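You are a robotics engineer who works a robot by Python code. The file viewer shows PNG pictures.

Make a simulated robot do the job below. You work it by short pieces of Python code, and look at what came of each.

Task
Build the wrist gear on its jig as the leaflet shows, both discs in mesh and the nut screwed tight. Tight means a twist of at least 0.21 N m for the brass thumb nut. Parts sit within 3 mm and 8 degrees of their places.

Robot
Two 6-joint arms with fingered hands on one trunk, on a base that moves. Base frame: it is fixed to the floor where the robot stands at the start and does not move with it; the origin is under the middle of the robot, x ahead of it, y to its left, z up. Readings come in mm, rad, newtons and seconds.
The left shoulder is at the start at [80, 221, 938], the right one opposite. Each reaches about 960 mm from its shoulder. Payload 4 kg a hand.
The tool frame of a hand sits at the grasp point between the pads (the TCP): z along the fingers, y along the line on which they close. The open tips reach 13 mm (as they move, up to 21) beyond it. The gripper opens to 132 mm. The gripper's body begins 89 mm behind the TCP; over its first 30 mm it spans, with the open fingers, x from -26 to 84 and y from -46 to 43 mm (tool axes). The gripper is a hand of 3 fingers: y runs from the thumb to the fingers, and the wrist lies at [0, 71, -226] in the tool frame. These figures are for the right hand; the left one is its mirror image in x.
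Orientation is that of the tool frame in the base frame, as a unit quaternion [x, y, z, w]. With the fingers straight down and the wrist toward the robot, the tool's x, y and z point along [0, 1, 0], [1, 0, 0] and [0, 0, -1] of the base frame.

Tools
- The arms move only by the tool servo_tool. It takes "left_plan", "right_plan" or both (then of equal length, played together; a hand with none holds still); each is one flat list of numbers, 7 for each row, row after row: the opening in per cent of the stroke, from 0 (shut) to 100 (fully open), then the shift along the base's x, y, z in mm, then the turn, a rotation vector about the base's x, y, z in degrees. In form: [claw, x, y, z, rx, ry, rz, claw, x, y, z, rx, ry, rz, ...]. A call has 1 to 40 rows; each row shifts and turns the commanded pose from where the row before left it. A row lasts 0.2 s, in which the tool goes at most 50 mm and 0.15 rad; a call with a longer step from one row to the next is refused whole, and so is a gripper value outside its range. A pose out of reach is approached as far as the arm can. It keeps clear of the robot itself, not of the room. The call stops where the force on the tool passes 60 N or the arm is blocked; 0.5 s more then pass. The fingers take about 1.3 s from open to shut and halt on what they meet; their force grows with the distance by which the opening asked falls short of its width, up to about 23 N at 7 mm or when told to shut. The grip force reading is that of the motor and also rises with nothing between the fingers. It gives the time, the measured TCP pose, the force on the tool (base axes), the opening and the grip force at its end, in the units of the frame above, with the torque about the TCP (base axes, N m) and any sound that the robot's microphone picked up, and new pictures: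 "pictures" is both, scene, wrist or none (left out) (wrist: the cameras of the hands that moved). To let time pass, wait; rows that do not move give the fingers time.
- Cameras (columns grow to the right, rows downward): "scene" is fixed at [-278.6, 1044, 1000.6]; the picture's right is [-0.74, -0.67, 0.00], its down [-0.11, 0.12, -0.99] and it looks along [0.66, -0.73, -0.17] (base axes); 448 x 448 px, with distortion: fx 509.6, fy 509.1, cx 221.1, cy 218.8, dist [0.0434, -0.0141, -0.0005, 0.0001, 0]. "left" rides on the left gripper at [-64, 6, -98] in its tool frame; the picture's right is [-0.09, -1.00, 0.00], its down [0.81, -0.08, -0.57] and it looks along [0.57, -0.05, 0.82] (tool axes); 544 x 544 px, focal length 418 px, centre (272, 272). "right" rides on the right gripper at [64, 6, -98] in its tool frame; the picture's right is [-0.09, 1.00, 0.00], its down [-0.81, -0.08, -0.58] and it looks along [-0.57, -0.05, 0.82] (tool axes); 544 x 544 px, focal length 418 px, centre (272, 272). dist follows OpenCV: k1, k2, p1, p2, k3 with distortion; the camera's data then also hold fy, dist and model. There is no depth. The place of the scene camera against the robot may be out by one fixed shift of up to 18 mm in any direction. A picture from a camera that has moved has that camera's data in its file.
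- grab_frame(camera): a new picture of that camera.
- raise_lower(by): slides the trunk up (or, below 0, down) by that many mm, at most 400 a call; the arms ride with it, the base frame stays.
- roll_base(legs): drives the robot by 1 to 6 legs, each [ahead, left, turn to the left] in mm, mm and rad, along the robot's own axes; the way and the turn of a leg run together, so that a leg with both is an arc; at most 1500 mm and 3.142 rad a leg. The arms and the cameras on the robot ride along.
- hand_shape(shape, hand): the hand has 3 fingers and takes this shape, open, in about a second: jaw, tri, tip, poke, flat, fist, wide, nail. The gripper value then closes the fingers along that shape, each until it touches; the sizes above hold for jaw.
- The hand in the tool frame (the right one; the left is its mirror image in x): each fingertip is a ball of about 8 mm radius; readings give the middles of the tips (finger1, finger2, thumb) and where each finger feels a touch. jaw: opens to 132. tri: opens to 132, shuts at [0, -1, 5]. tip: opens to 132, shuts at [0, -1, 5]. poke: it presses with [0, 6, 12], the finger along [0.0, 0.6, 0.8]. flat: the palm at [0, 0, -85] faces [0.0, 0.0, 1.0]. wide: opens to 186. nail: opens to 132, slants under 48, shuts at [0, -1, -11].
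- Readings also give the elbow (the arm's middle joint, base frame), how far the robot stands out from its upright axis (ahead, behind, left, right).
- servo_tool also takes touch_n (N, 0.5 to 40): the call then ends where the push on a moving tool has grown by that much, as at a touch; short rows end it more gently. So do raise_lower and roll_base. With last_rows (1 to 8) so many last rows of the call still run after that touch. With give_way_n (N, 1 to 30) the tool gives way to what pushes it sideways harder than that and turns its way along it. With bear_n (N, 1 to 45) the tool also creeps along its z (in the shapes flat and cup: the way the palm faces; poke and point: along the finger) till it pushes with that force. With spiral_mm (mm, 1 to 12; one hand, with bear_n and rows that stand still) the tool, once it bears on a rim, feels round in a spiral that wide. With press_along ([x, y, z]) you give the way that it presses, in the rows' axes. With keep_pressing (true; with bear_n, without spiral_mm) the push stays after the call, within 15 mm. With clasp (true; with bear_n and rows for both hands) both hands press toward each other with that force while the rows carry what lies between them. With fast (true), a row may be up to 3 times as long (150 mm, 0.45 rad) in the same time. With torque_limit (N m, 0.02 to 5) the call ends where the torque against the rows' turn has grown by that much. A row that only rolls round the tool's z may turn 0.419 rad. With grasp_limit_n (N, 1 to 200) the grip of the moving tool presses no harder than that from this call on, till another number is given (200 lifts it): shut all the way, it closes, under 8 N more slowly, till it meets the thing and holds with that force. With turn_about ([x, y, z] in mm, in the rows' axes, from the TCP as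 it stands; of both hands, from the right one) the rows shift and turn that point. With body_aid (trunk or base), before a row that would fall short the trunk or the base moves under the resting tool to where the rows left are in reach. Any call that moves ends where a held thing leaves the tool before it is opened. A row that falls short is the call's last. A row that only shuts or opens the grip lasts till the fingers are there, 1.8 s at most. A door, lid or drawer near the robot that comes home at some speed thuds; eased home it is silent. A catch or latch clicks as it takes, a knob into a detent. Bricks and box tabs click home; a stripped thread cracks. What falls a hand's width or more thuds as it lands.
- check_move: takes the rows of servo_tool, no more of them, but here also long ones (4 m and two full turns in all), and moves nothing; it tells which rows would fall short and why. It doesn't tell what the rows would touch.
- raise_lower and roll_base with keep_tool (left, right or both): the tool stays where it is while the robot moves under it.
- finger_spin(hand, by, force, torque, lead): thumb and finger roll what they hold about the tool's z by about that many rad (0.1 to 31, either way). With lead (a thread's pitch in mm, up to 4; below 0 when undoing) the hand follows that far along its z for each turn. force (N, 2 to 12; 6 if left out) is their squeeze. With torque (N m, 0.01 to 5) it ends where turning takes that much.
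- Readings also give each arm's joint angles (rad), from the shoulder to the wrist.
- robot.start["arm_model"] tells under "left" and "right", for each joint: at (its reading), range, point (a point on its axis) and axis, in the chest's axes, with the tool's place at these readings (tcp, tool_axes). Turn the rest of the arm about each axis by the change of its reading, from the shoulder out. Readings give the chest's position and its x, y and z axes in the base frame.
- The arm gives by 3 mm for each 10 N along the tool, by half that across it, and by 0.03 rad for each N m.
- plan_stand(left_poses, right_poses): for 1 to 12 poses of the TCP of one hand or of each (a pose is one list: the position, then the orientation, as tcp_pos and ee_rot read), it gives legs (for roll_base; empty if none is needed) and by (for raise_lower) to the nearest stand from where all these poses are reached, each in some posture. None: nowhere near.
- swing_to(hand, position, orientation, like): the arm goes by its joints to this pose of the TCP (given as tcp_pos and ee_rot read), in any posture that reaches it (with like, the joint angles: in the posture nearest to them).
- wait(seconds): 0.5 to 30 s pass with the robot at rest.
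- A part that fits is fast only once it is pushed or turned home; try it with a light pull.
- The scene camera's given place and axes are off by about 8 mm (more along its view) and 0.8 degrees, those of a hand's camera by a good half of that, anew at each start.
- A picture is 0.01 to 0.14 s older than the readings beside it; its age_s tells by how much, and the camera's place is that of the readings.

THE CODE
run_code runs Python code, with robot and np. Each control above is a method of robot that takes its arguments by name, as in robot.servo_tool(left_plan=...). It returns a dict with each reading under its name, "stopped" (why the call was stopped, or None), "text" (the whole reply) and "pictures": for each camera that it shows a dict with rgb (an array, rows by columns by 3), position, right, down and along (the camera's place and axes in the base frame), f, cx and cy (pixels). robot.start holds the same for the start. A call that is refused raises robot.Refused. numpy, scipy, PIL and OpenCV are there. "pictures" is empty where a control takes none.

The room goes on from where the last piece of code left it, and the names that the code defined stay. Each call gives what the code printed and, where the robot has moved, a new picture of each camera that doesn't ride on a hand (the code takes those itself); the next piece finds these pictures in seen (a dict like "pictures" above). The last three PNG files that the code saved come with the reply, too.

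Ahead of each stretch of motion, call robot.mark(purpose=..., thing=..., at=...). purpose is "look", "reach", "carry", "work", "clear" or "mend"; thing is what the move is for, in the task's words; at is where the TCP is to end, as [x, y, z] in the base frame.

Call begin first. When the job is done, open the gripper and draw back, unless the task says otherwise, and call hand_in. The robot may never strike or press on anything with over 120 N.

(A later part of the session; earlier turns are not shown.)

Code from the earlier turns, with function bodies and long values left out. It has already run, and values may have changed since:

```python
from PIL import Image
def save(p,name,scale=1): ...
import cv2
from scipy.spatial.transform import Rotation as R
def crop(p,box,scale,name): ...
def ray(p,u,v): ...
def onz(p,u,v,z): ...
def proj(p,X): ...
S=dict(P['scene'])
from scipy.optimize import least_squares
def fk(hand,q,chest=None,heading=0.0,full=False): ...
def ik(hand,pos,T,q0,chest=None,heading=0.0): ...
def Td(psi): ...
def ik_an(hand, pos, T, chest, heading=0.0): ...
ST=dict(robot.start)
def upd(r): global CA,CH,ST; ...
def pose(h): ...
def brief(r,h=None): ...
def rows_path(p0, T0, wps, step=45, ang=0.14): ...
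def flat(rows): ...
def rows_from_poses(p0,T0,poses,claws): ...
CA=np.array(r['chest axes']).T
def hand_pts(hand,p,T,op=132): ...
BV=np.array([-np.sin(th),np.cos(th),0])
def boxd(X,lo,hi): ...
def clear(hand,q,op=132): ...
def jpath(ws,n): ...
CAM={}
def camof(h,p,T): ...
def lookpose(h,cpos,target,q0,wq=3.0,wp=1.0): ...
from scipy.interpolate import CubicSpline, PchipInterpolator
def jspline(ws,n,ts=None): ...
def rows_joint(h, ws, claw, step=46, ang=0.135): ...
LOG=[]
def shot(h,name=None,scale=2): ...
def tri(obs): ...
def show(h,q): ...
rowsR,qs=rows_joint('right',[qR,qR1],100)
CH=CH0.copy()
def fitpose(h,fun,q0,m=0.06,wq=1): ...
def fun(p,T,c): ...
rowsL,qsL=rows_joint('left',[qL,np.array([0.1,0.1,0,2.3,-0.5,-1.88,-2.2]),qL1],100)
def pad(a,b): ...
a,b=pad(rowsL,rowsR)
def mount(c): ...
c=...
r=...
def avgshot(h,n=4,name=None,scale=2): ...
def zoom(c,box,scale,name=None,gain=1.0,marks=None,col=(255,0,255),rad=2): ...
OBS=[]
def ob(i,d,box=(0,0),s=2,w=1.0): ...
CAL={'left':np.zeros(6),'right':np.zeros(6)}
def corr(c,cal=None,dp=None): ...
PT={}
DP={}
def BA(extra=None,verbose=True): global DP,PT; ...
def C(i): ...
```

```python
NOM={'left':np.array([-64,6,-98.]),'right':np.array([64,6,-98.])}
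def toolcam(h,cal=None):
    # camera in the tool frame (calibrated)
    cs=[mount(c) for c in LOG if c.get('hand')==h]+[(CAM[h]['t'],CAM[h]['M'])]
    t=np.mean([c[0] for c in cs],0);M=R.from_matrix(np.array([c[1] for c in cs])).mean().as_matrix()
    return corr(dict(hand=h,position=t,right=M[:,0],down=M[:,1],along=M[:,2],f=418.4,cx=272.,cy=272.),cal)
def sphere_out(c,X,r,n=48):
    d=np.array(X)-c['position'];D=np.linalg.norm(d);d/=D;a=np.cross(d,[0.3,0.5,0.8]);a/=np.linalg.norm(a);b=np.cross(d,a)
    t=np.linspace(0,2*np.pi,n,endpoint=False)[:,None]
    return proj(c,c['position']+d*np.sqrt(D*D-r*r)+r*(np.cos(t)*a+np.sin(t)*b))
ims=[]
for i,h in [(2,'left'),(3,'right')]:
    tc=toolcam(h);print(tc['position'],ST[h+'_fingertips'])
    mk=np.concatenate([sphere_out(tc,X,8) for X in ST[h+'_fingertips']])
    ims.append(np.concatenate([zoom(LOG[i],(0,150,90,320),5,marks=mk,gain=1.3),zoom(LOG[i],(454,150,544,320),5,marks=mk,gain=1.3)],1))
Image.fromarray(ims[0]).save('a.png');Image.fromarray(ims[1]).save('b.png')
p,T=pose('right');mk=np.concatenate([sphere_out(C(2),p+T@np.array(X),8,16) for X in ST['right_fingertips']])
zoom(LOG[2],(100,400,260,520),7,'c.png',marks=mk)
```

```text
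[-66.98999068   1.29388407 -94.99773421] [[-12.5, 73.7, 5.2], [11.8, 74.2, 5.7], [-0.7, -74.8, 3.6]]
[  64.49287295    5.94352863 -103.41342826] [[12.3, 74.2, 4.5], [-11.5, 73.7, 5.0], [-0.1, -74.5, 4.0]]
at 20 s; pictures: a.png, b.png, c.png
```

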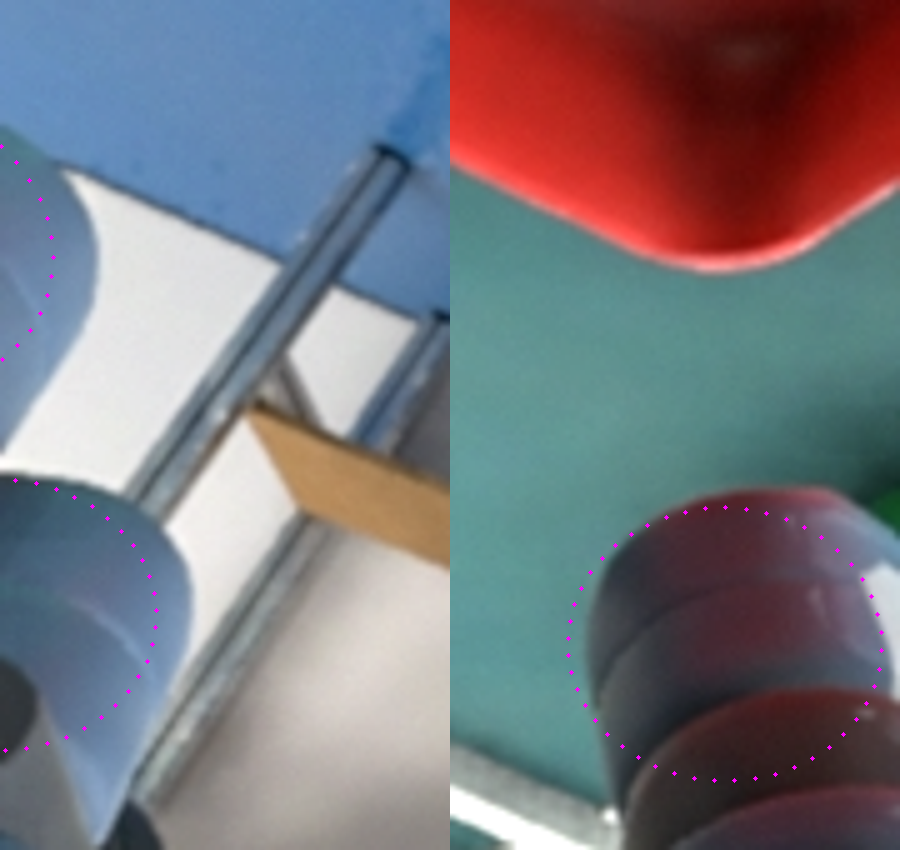

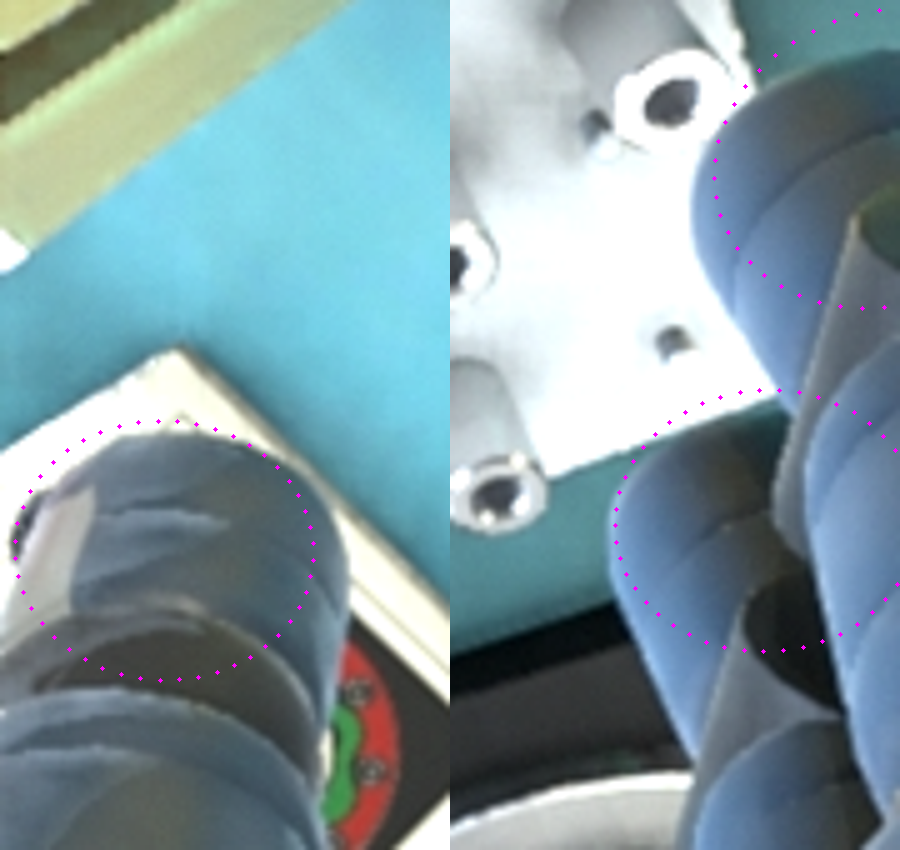

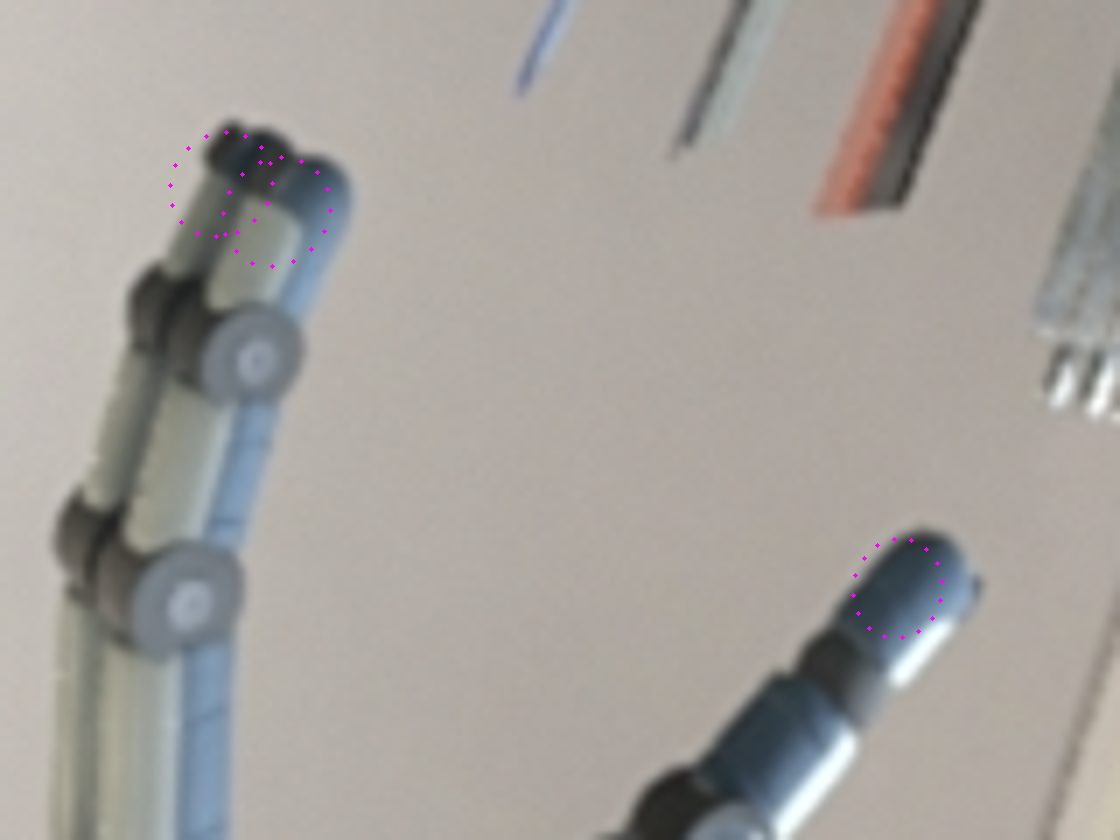

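```python
TIPOBS=[]
TB={}
for h,offs in [('left',[(5,-1),(7,-1),(6,-3)]),('right',[(0,3),(-3,6),(2.5,2.5)])]:
    tc=toolcam(h); X=np.array(ST[h+'_fingertips'])
    TIPOBS+=[(h,x,uv+np.array(o)) for x,uv,o in zip(X,proj(tc,X),offs)]
    TB[h]=toolcam(h,np.zeros(6))
p,T=pose('right');XW=[p+T@np.array(X) for X in ST['right_fingertips']]
print(proj(C(2),XW))
CROSS=[(2,XW[2],np.array([100+922/7,400+575/7])),(2,XW[1],np.array([100+300/7,400+203/7]))]
def extra(cal,X):
    r=[(proj(corr(TB[h],cal[h]),x)[0]-uv)/2.5 for h,x,uv in TIPOBS]
    r+=[(proj(corr(LOG[i],cal[LOG[i]['hand']]),x)[0]-uv)/1.5 for i,x,uv in CROSS]
    r.append(np.array([X['sB'][2]-X['sC'][2],X['jB'][2]-X['jC'][2]])/0.3)
    return np.concatenate(r)
BA(extra)
Z=801
c1,c2,c3=C(1),C(2),C(3)
print('ring pins tops')
for u,v in [(393,486),(643,497),(313,798),(531,797),(716,746)]: print(onz(c1,u/7,180+v/7,Z+38).round(1))
print('pin bases')
for u,v in [(160,378),(387,320),(632,345),(305,652),(518,655),(703,608)]: print(onz(c1,u/7,180+v/7,Z+8).round(1))
print('outer',[onz(c1,u/7,180+v/7,Z+8).round(1) for u,v in [(10,425),(200,315),(400,282),(590,290),(300,692),(500,692),(740,630)]])
print('inner',[onz(c1,u/7,180+v/7,Z+8).round(1) for u,v in [(185,455),(300,390),(450,372),(600,390),(300,615),(450,626),(600,605),(710,545)]])
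for n,(u,v) in dict(chipBL=(525,492),black=(370,440),brass=(305,485),rack0=(183,185),rack1=(326,250)).items(): print(n,onz(c2,280+u/6,320+v/6,Z+(14 if n in('black','brass') else 0)).round())
print('rack',[onz(c3,u/2,v/2,Z+8).round() for u,v in [(277,225),(198,282)]])
print('chipTL',tri([(c1,80,487),(S,654/3,317/3)]),'racktop',tri([(c2,572/2,932/2),(S,822/3,417/3)]))
```

```text
[[131.68233051 426.33297326]
 [139.56764841 430.26765934]
 [228.29236151 484.05903148]]
cal [ 3.34 -3.66  1.27 -0.39  0.01  0.2 ] [-0.73  1.13 -5.53 -0.17 -0.15 -0.31] 
sd [0.73 0.53 0.55 0.12 0.17 0.11 0.8  0.62 0.74 0.16 0.2  0.16] cost 17.66150319705603
big [(1, 'nut10', array([-0.3, -1.1]))]
sB [468.  236.8 812.3]
sC [484.   97.9 812.3]
P1 [432.  178.4 874.8]
jB [476.1 248.4 810.3]
jC [493.9  89.1 810.3]
slv1 [475.5  36.4 839.8]
cov [611.4 -65.4 806.1]
spc [654.5  46.8 815.2]
lfR [ 741.6 -113.1  803.7]
lfL [701.2 305.7 804.2]
blue [756.4 407.7 808.4]
n10 [755.4 192.4 879.5]
n9 [743.3 294.8 880.5]
nut10 [740.7 148.3 851.5]
nut11 [760.3  48.5 868.8]
nut12 [758.5 -53.5 843.5]
ring pins tops
[ 771.8 -163.4  839. ]
[ 797.7 -139.1  839. ]
[ 846.  -244.5  839. ]
[ 872.4 -220.3  839. ]
[ 878.6 -185.1  839. ]
pin bases
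[ 764.4 -198.4  809. ]
[ 771.7 -163.1  809. ]
[ 799.5 -140.1  809. ]
[ 846.1 -245.4  809. ]
[ 872.  -220.9  809. ]
[ 879.7 -185.9  809. ]
outer [array([ 761.4, -223.5,  809. ]), array([ 755., -182.,  809.]), array([ 764.9, -154.9,  809. ]), array([ 783.1, -135.2,  809. ]), array([ 857.5, -256.7,  809. ]), array([ 881.8, -232.9,  809. ]), array([ 891.5, -186.4,  809. ])]
inner [array([ 783.3, -211.8,  809. ]), array([ 779.2, -186. ,  809. ]), array([ 788.8, -165.9,  809. ]), array([ 807.2, -152.2,  809. ]), array([ 835. , -236.5,  809. ]), array([ 855.1, -221.7,  809. ]), array([ 866.3, -198.2,  809. ]), array([ 860.9, -170.5,  809. ])]
chipBL [ 774. -282.  801.]
black [ 703. -249.  815.]
brass [ 729. -338.  815.]
rack0 [ 587. -150.  801.]
rack1 [ 628. -148.  801.]
rack [array([ 589., -153.,  809.]), array([ 631., -148.,  809.])]
chipTL (array([ 849.61350403, -206.40759809, 1076.78341596]), [8.4, 8.4]) racktop (array([ 620.45329916, -190.86703809,  970.08515228]), [10.1, 10.1])
at 20 s; pictures: none, as the robot has not moved
```

```python
def ony(p,u,v,y):
    o,d=ray(p,u,v); return o+d*(y-o[1])/d[1]
print('rack top',[ony(c2,572/2,932/2,-172).round(),ony(c2,598/2,915/2,-162).round(),ony(c2,505/2,912/2,-400).round()])
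for (u,v) in [(392,902)]:
    o,d=ray(c1,u/2,v/2); # leaflet top right: lies on the plane through lfR, square to the bench's v axis
    t=((PT['lfR']-o)@BV)/(d@BV);print('TR',(o+t*d).round())
n=np.cross(PT['lfL']-PT['lfR'],(PT['n9']+PT['n10'])/2-PT['lfR']);n/=np.linalg.norm(n);print(n)
o,d=ray(c1,196,451);print('TR2',(o+d*((PT['lfR']-o)@n)/(d@n)).round())
for z in (1065,1075): print('chipTL',onz(c1,80,487,z).round())
p,T=pose('left');S3=robot.grab_frame(camera='scene')['pictures']['scene']
mk=proj(S3,[p+T@np.array(a) for a in [(0,0,0),(-64,6,-98),(64,6,-98),(0,71,-226),(0,74,5),(0,-75,4)]])
zoom(S3,(140,0,290,200),6,'a.png',gain=1.8,marks=mk)
```

```text
rack top [array([ 614., -172.,  961.]), array([ 624., -162.,  945.]), array([ 635., -400.,  958.])]
TR [ 887.  -97. 1065.]
[ 0.87099291  0.08458169 -0.48396   ]
TR2 [ 885.  -96. 1065.]
chipTL [ 919. -267. 1065.]
chipTL [ 763. -143. 1075.]
at 20 s; pictures: a.png
```

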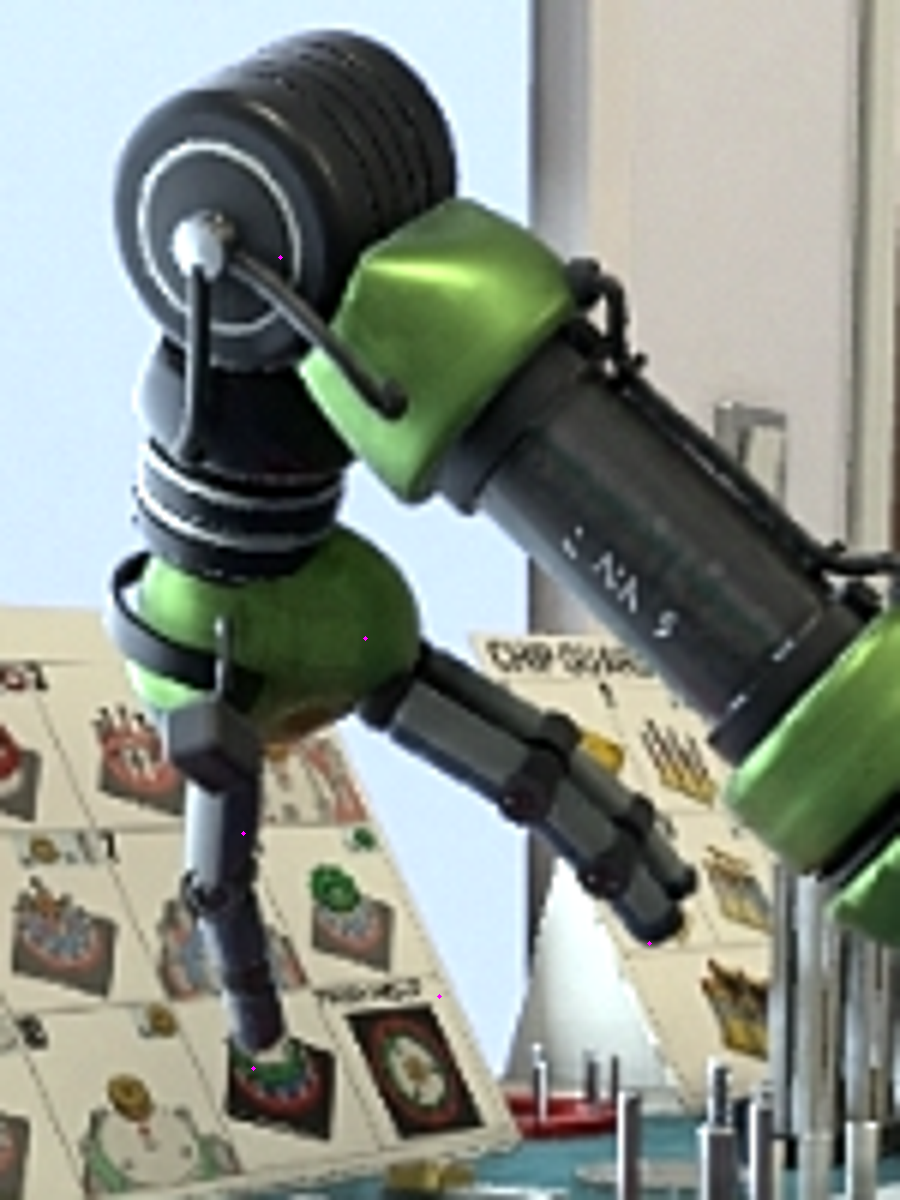

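```python
def curve(h,wps,claw,step=45,ang=0.13,first=None):
    # smooth path through waypoints [(pos,T),...] from the present pose
    p0,T0=pose(h) if first is None else first
    Ps=np.array([p0]+[np.array(w[0],float) for w in wps]);Ts=[T0]+[w[1] for w in wps]
    rv=[np.zeros(3)]
    for T in Ts[1:]: rv.append(R.from_matrix(T@T0.T).as_rotvec())
    rv=np.array(rv)
    ts=np.r_[0,np.cumsum(np.maximum(np.linalg.norm(np.diff(Ps,axis=0),axis=1),1+150*np.linalg.norm(np.diff(rv,axis=0),axis=1)))]
    tt=np.linspace(0,ts[-1],400);pp=PchipInterpolator(ts,Ps,axis=0)(tt);rr=R.from_rotvec(PchipInterpolator(ts,rv,axis=0)(tt))
    c=np.r_[0,np.cumsum(np.maximum(np.linalg.norm(np.diff(pp,axis=0),axis=1)/step,(rr[1:]*rr[:-1].inv()).magnitude()/ang))]
    n=max(1,int(np.ceil(c[-1])));ii=[int(np.argmin(abs(c-c[-1]*k/n))) for k in range(1,n)]+[399]
    cl=claw if callable(claw) else (lambda s:claw)
    return rows_from_poses(p0,T0,[(pp[i],rr[i].as_matrix()@T0) for i in ii],[cl((k+1)/n) for k in range(n)])
def go(h,rows,check=True,**kw):
    if check:
        c=robot.check_move(**{h+'_plan':flat(rows)})['text']
        if not c.startswith('every'): print(c); raise RuntimeError('not in reach')
    r=upd(robot.servo_tool(**{h+'_plan':flat(rows)},**kw));brief(r,h)
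    global CH,CA
    CH=np.array(r['chest position']); CA=np.array(r['chest axes']).T
    ex=[l for l in r['text'].split('\n') if not any(l.startswith(k) for k in('time','left_','right_','trunk','robot x','stands','chest','left joints','right joints')) or 'touch' in l or 'mean' in l]
    if ex: print('  ',ex)
    return r
rows=curve('right',[((610,-140,1015),Td(166)),((715,-180,1000),Td(170)),((768,-196,945),Td(172))],100)
robot.mark(purpose='reach',thing='red ring',at=[768,-196,945])
r=go('right',rows)
c=avgshot('right',name='a.png');c=avgshot('left');zoom(c,(250,300,500,544),4.5,'b.png')
```

```text
right hand would fall short: row 5, 7 (row 5: joint 4 at its end (1 is at the shoulder); short by 33.0 mm and 0.035 rad; another posture of the arm reaches the last pose; with body_aid the robot looks for a place from which the rows are in reach)
right fingertips at the last pose, as now bent (base frame): [[693.0, -197.0, 940.0], [697.0, -174.0, 940.0], [843.0, -206.0, 941.0]]
Traceback (most recent call last):
  File "code27", line 27, in <module>
    r=go('right',rows)
  File "code27", line 18, in go
    if not c.startswith('every'): print(c); raise RuntimeError('not in reach')
                                            ^^^^^^^^^^^^^^^^^^^^^^^^^^^^^^^^^^
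RuntimeError: not in reach
at 20 s; pictures: scene
```

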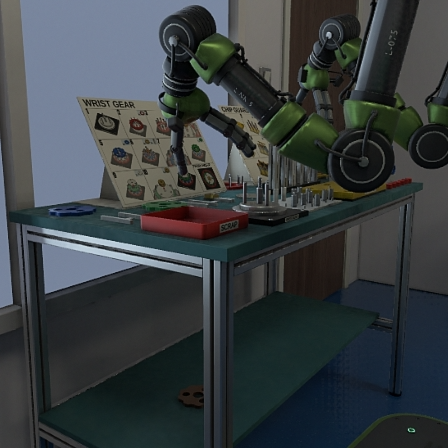

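```python
rows=curve('right',[((610,-140,1015),Td(158)),((715,-180,1000),Td(157)),((768,-196,945),Td(157))],100)
robot.mark(purpose='reach',thing='red ring',at=[768,-196,945])
r=go('right',rows)
c=avgshot('right',name='a.png');c=avgshot('left');zoom(c,(250,300,500,544),4.5,'b.png')
```

```text
t 22.6 stopped None
  right pos [ 768.8 -196.5  947.3] yaw 157.0 z [ 0.001 -0.002 -1.   ] F [0.4, 0.3, -0.9] M [0.0, -0.02, 0.01] open 131.9 gf 0.1 q [-0.08  0.79  0.    1.18  2.83  1.33  0.46]
shot 4 right [ 737.8 -253.9 1045.5] [ 0.27  0.5  -0.82]
shot 5 left [370.8 425.1 989.6] [ 0.17 -0.89 -0.42]
at 23 s; pictures: scene, a.png, b.png
```

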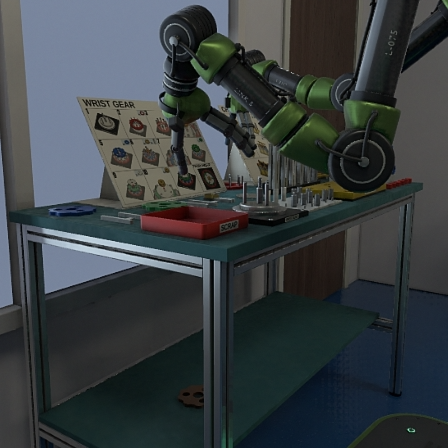

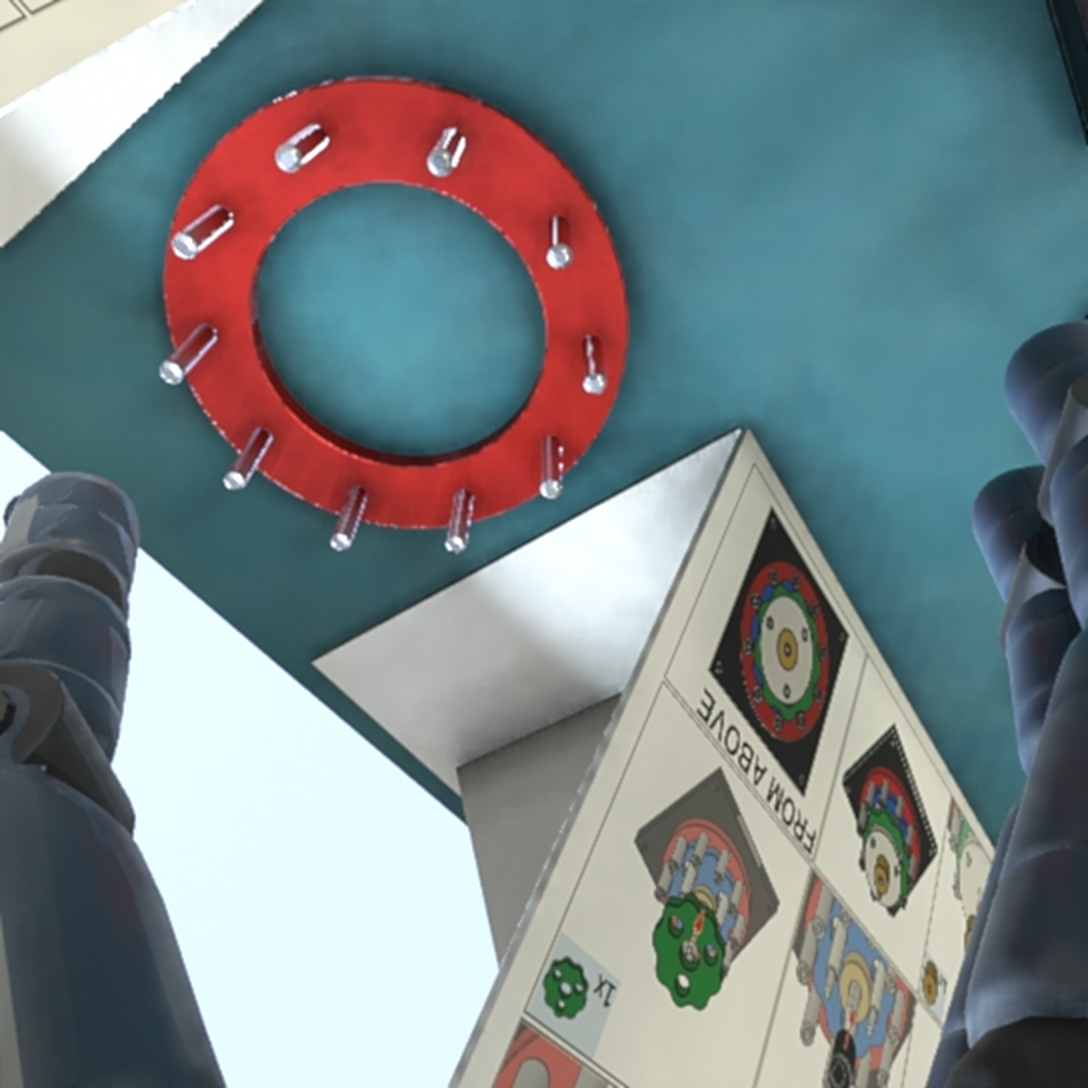

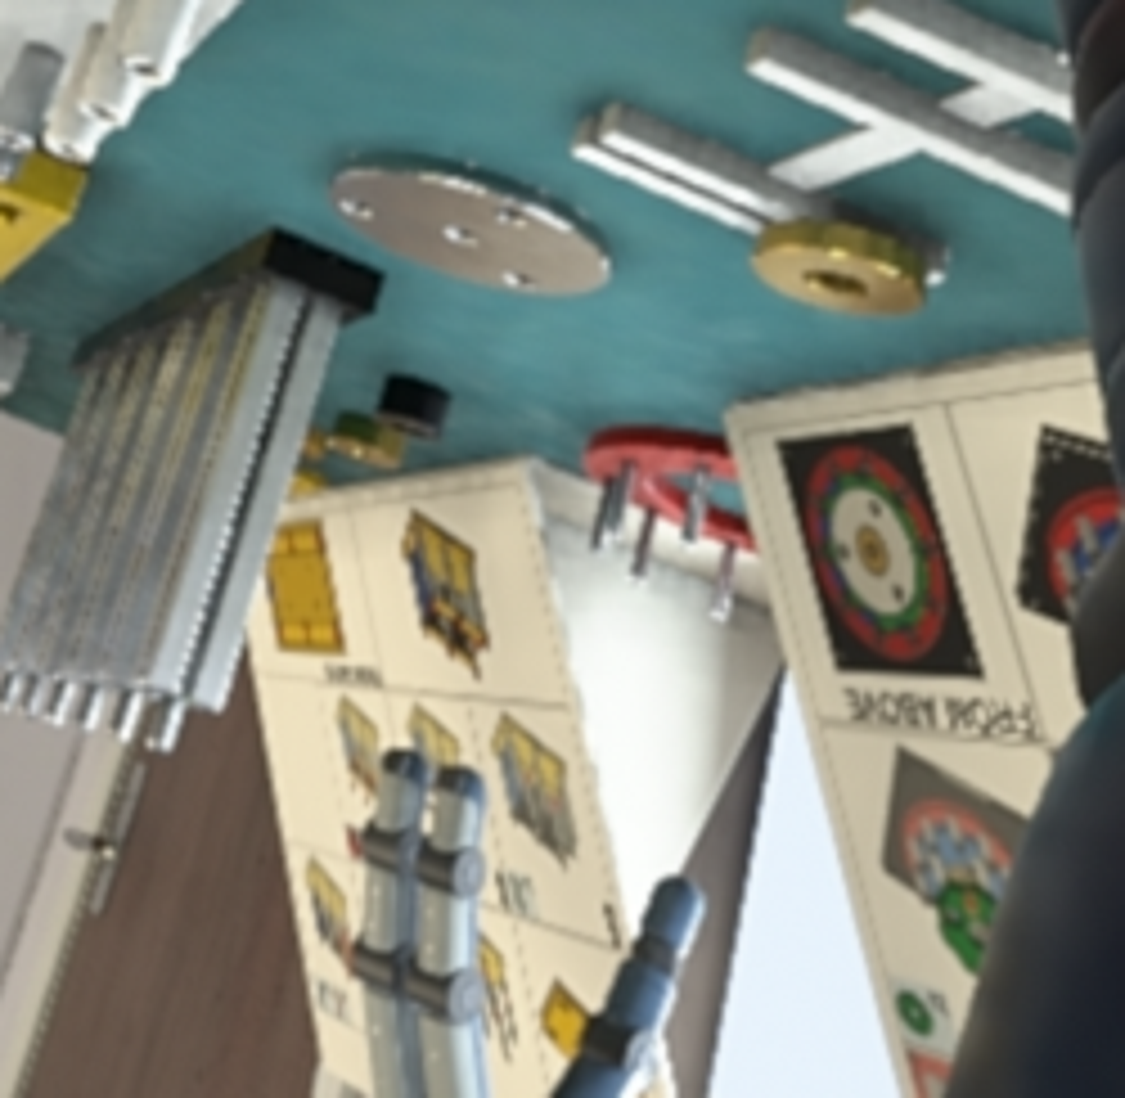

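```python
tops=[(287,158),(441,162),(559,256),(594,383),(550,489),(455,544),(340,541),(233,481),(171,372),(184,245)]
c4=C(4)
X4=[onz(c4,u/2,v/2,839) for u,v in tops];print(np.round(X4,1))
ob(4,{'r%d'%k:uv for k,uv in enumerate(tops)})
for u,v in [(393,486),(643,497),(313,798),(531,797),(716,746)]:
    X=onz(c1,u/7,180+v/7,839);k=int(np.argmin([np.linalg.norm(X-x) for x in X4]));ob(1,{'r%d'%k:(u,v)},(0,180),7)
ob(4,dict(lfR=(749,431),nut12=(788,650),nut11=(881,880)))
BA(extra)
c4=C(4)
def samp(img,uv):
    uv=np.asarray(uv,np.float32)-0.5
    return cv2.remap(img.astype(np.float32),uv[...,0],uv[...,1],cv2.INTER_CUBIC,borderMode=cv2.BORDER_REPLICATE)
def circ(cx,cy,z,r,ang): 
    a=np.radians(np.asarray(ang,float));return np.stack([cx+r*np.cos(a),cy+r*np.sin(a),np.full(len(a),z*1.0)],1)
def fitcirc(c,cx,cy,z,r,ang=np.arange(0,360,5),w=3.0,chan=None,sign=0,fixr=False,it=2):
    img=c['rgb'].astype(float) if chan is None else chan(c['rgb'].astype(float))
    for k in range(it):
        dr=np.linspace(-w,w,41); uv=np.stack([proj(c,circ(cx,cy,z,r+d,ang)) for d in dr],1)
        s=samp(img,uv); g=np.gradient(s,axis=1)
        g=np.linalg.norm(g,axis=2) if g.ndim==3 else (abs(g) if sign==0 else sign*g)
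        j=g.argmax(1); rr=r+dr[j]; a=np.radians(ang); Q=np.stack([cx+rr*np.cos(a),cy+rr*np.sin(a)],1)
        f=lambda x:np.r_[np.linalg.norm(Q-x[:2],axis=1)-x[2],(100 if fixr else 0)*(x[2]-r)]
        sol=least_squares(f,[cx,cy,r],loss='cauchy',f_scale=0.3);cx,cy,r=sol.x;w=max(w/2,1.0)
    return np.array([cx,cy,r]),float(np.median(abs(sol.fun)))
red=lambda a:a[...,0]-a[...,1]
print('outer',fitcirc(c4,822,-192,809,68,w=6,chan=red,it=3));print('inner',fitcirc(c4,822,-192,809,43,ang=np.arange(150,330,5),w=6,chan=red,it=3))
X4=np.array([onz(c4,u/2,v/2,839) for u,v in tops]);m=X4.mean(0);print(m,np.linalg.norm(X4-m,axis=1).round(1),(np.degrees(np.arctan2(*(X4-m)[:,1::-1].T))%36).round(1))
print('stand',[onz(c4,u/2,v/2,803).round() for u,v in [(313,662),(745,430),(5,247),(262,0)]])
```

```text
[[ 810.  -250.9  839. ]
 [ 778.6 -233.3  839. ]
 [ 764.1 -201.2  839. ]
 [ 771.3 -166.5  839. ]
 [ 797.6 -142.2  839. ]
 [ 832.9 -138.3  839. ]
 [ 863.8 -155.8  839. ]
 [ 879.  -188.1  839. ]
 [ 871.3 -222.8  839. ]
 [ 845.1 -247.   839. ]]
cal [ 3.89 -3.55  1.14 -0.36 -0.15  0.19] [-0.95  1.15 -5.32 -0.18 -0.07 -0.26] 
sd [0.65 0.52 0.54 0.11 0.13 0.11 0.73 0.6  0.69 0.16 0.18 0.13] cost 20.907874283009434
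big [(1, 'nut10', array([-0.3, -1.1]))]
sB [467.6 236.9 812.8]
sC [483.4  97.9 812.8]
P1 [431.7 178.5 875.1]
jB [475.7 248.5 810.8]
jC [493.3  89.  810.8]
slv1 [474.9  36.3 840.3]
cov [610.2 -65.4 806.6]
spc [653.4  46.7 815.6]
lfR [ 739.6 -112.9  804.6]
lfL [699.9 304.7 804.8]
blue [754.8 406.1 809.2]
n10 [754.2 191.8 879.7]
n9 [742.2 293.8 880.8]
nut10 [739.5 147.8 851.8]
nut11 [759.7  48.3 868.5]
nut12 [755.9 -53.2 844.3]
r3 [ 772.  -165.5  837.4]
r4 [ 798.4 -141.1  837.4]
r7 [ 880.1 -187.4  837.5]
r8 [ 872.4 -222.3  837.7]
r9 [ 846.  -246.6  837.8]
outer (array([ 822.04782348, -193.56017601,   68.7768146 ]), 0.21751087482623177)
inner (array([ 821.93137991, -193.60331396,   44.2169454 ]), 0.14896250205445938)
[ 821.64502844 -194.34268928  839.        ] [57.4 57.7 57.6 57.4 57.5 57.5 57.5 57.9 57.3 57.4] [6.6 6.2 6.6 6.7 6.4 6.4 6.5 6.5 6.6 6.3]
stand [array([930., -95., 803.]), array([ 741., -113.,  803.]), array([ 910., -269.,  803.]), array([ 805., -282.,  803.])]
at 23 s; pictures: none, as the robot has not moved
```

```python
robot.mark(purpose='reach',thing='red ring',at=[822,-194,805])
r=upd(robot.hand_shape(shape='wide',hand='right'));print(r['right_opening'],r['right_fingertips'])
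r=upd(robot.roll_base(legs=[[50,0,0]]));brief(r);print(r['robot x, y, heading'],r['chest position'])
CH=np.array(r['chest position']); CA=np.array(r['chest axes']).T
c=avgshot('right',name='a.png');c=avgshot('left',name='b.png')
```

```text
185.5 [[12.2, 102.1, -13.1], [-12.7, 101.9, -11.7], [0.1, -103.2, -13.3]]
t 25.4 stopped None
  left pos [439.4 320.4 936.5] yaw 195.9 z [-0.118 -0.547 -0.829] F [-0.6, 0.4, -0.2] M [0.01, 0.01, 0.02] open 131.6 gf 0.0 q [ 0.65  0.06  0.    2.25  0.57 -1.96 -2.94]
  right pos [ 819.2 -195.7  946.8] yaw 157.2 z [-0.001  0.002 -1.   ] F [0.1, 0.4, -0.5] M [0.01, 0.04, -0.03] open 185.5 gf 0.0 q [-0.08  0.79  0.    1.18  2.83  1.33  0.46]
[52.4, 2.4, 0.008] [53.5, 0.8, 1314.7]
shot 6 right [ 787.7 -253.9 1043.8] [ 0.27  0.51 -0.82]
shot 7 left [421.4 425.2 990.7] [ 0.17 -0.89 -0.42]
at 25 s; pictures: scene, a.png, b.png
```

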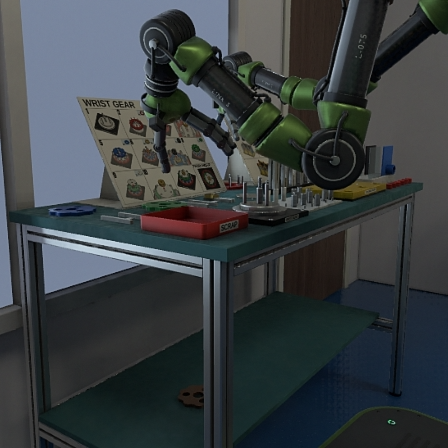

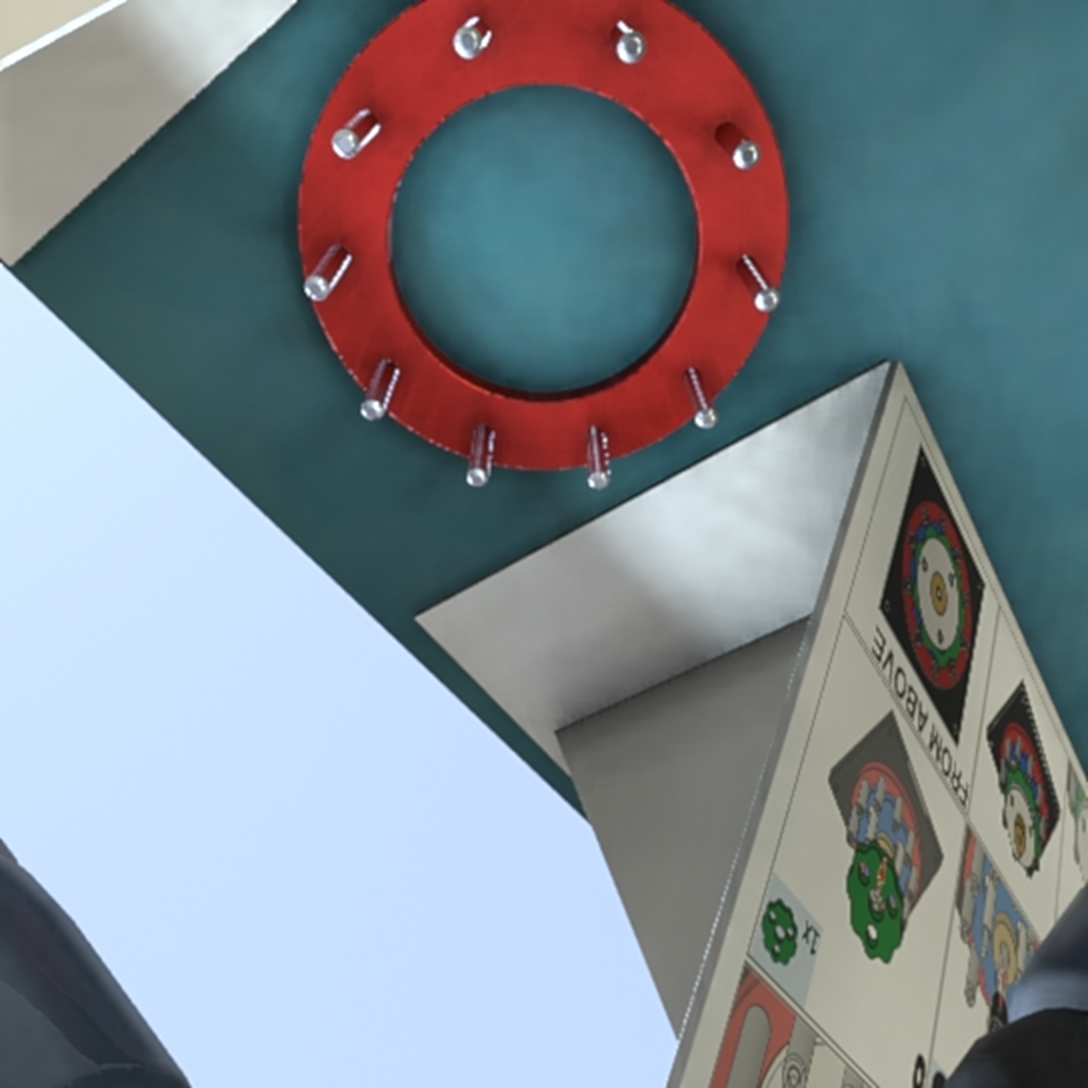

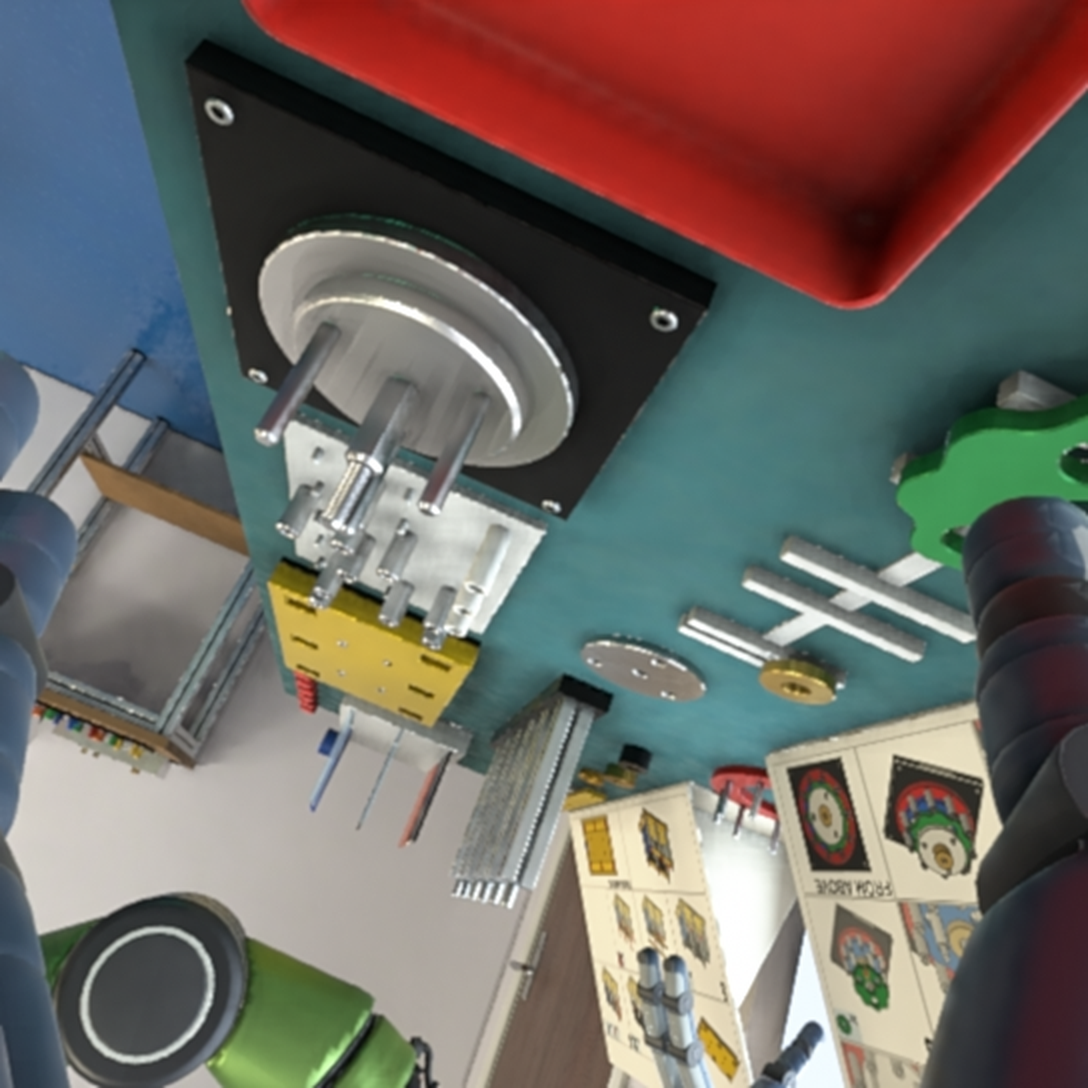

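```python
ob(6,{'r%d'%k:uv for k,uv in enumerate([(468,43),(630,47),(746,155),(766,299),(705,418),(598,479),(477,476),(372,409),(316,288),(346,145)])})
ob(6,dict(lfR=(901,362),nut12=(938,593),nut11=(1021,838),st=(415,618)));ob(4,dict(st=(313,662)))
ob(7,dict(sA=(219,111),sB=(663,320),sC=(551,507),sD=(257,376),P1=(430,508),P2=(267,437),cov=(640,672),spc=(796,686),nut12=(826,816),nut11=(943,858),lfR=(766,754),jB=(710,306),jC=(566,519),slv1=(476,585)))
BA(extra)
c6=C(6)
print('outer',fitcirc(c6,822,-193,810,68.7,ang=np.arange(-40,200,5),w=4,chan=red,it=3));print('inner',fitcirc(c6,822,-193,810,44,ang=np.arange(150,330,5),w=4,chan=red,it=3))
zoom(LOG[7],(120,140,260,290),8,'a.png');zoom(LOG[5],(190,180,330,320),8,'b.png')
```

```text
cal [ 3.73 -3.49  1.31 -0.34 -0.14  0.21] [-1.13  1.25 -5.26 -0.15 -0.04 -0.19] 
sd [0.6  0.5  0.51 0.1  0.12 0.1  0.67 0.59 0.66 0.15 0.16 0.12] cost 35.597743464449884
big [(1, 'nut10', array([-0.3, -1.1]))]
sA [328.8 222.7 814.7]
sB [467.7 236.7 813.1]
sC [483.4  97.7 813.2]
sD [343.9  83.9 814.6]
P1 [432.  178.2 875.6]
P2 [376.7 172.4 875.9]
jB [476.  248.5 810.9]
jC [493.4  89.1 810.9]
slv1 [474.8  36.6 840.2]
cov [610.  -65.3 806.5]
spc [653.4  46.7 815.5]
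lfR [ 739.5 -112.7  804.2]
lfL [700.2 304.9 804.6]
blue [755.2 406.4 808.8]
n10 [754.5 191.9 879.3]
n9 [742.6 294.  880.5]
nut10 [739.7 147.9 851.4]
nut11 [760.   48.4 867.9]
nut12 [756.3 -53.3 843.9]
r0 [ 810.2 -250.3  838.7]
r1 [ 779.4 -232.6  835.9]
r2 [ 764.7 -200.2  836.9]
r3 [ 772.  -165.4  837. ]
r4 [ 798.5 -141.   836.9]
r5 [ 833.9 -137.2  836.9]
r6 [ 864.8 -155.   837.2]
r7 [ 879.8 -187.4  837.1]
r8 [ 872.6 -222.2  837. ]
r9 [ 845.9 -246.3  837.4]
st [933.5 -92.3 798.3]
outer (array([ 821.91549586, -193.91045413,   68.38928933]), 0.22045049472843914)
inner (array([ 821.61315272, -194.52827518,   43.59678911]), 0.12388647768801064)
at 25 s; pictures: a.png, b.png
```

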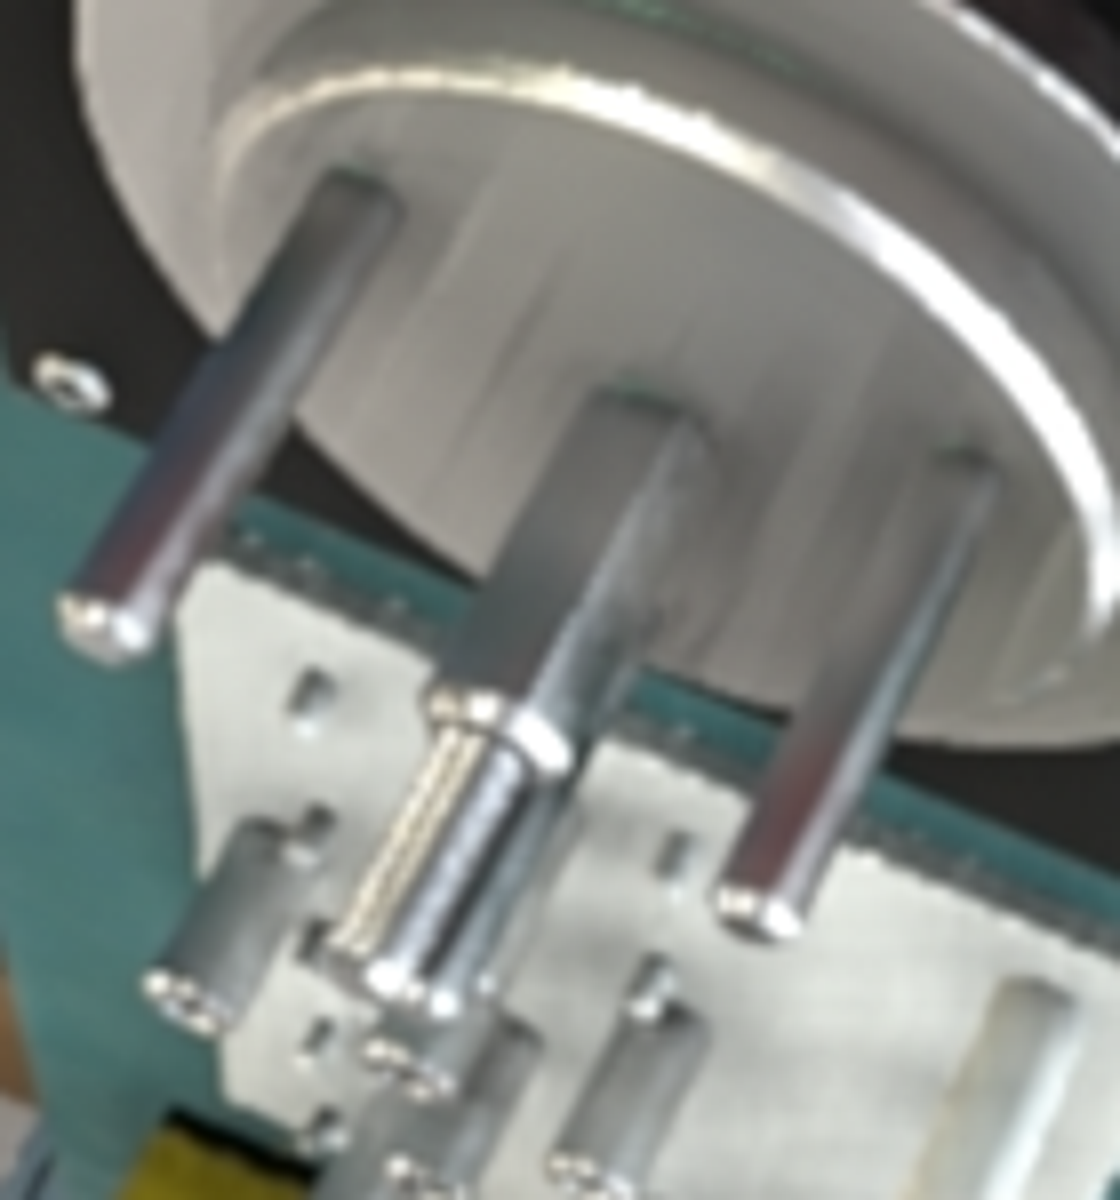

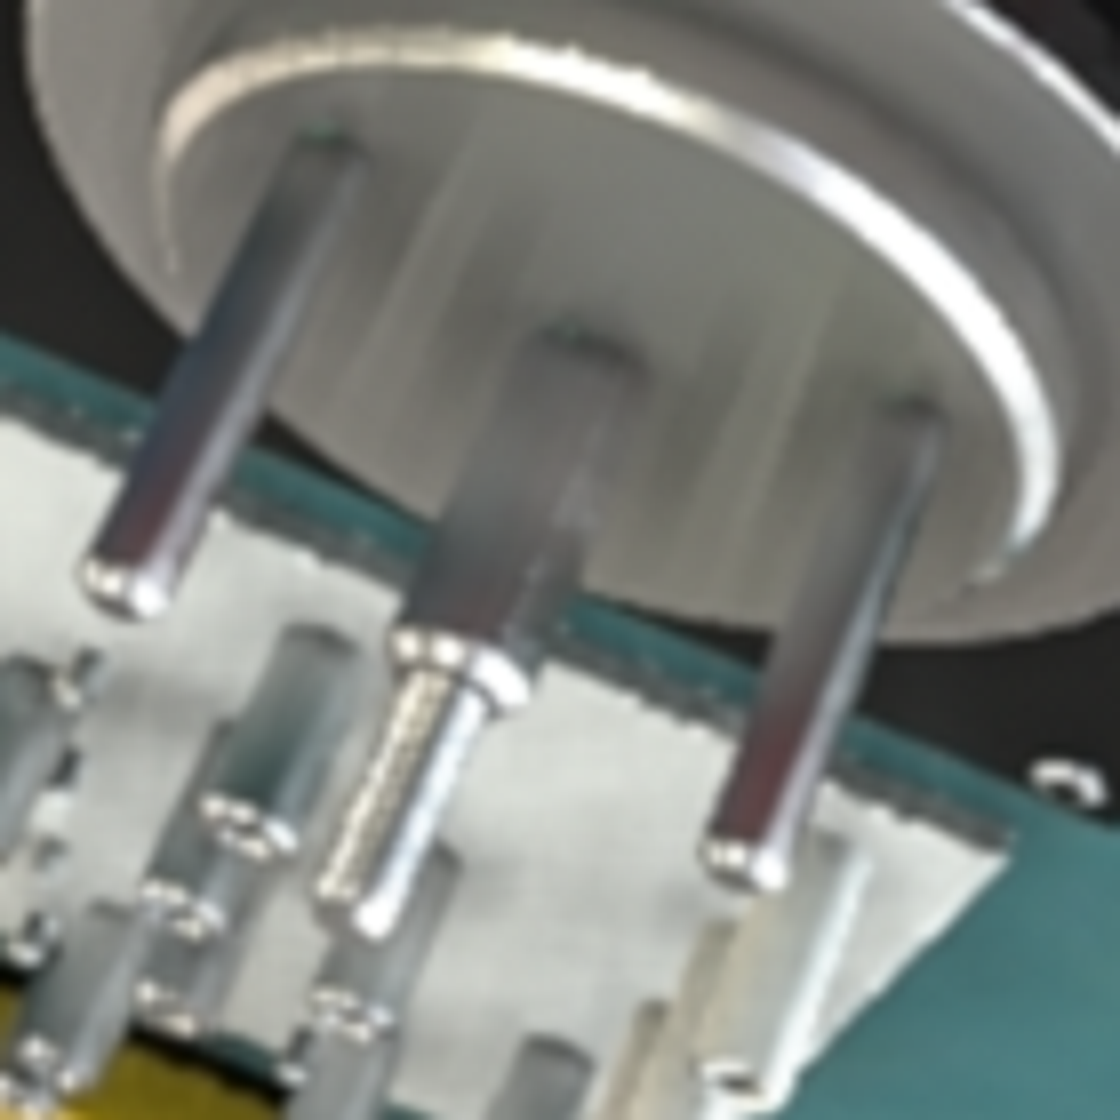

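```python
rows=curve('right',[((821.5,-193.8,895),Td(155))],82,step=30)
r=go('right',rows)
rows=curve('right',[((821.5,-193.8,826),Td(155))],82,step=10)
r=go('right',rows,touch_n=4)
print(r['right_fingertips'])
c=avgshot('right',name='a.png');c=avgshot('left');zoom(c,(290,340,440,520),6,'b.png')
```

```text
t 26.5 stopped None
  right pos [ 820.4 -195.1  893.9] yaw 155.0 z [-0.001  0.002 -1.   ] F [-0.1, 0.4, -0.1] M [-0.01, -0.03, 0.03] open 156.7 gf 14.0 q [-0.09  0.76  0.    1.07  2.79  1.22  0.54]
t 29.8 stopped None
  right pos [ 822.1 -193.3  825.7] yaw 155.1 z [-0.004  0.002 -1.   ] F [-0.6, 0.3, -0.2] M [0.01, 0.05, -0.04] open 151.5 gf 0.0 q [-0.09  0.76  0.    0.88  2.76  1.04  0.62]
[[12.7, 84.4, 0.2], [-11.9, 84.4, -0.9], [-0.1, -84.8, -1.9]]
shot 8 right [ 789.7 -249.2  923.7] [ 0.29  0.5  -0.82]
shot 9 left [421.6 425.2 990.7] [ 0.17 -0.89 -0.42]
at 30 s; pictures: scene, a.png, b.png
```

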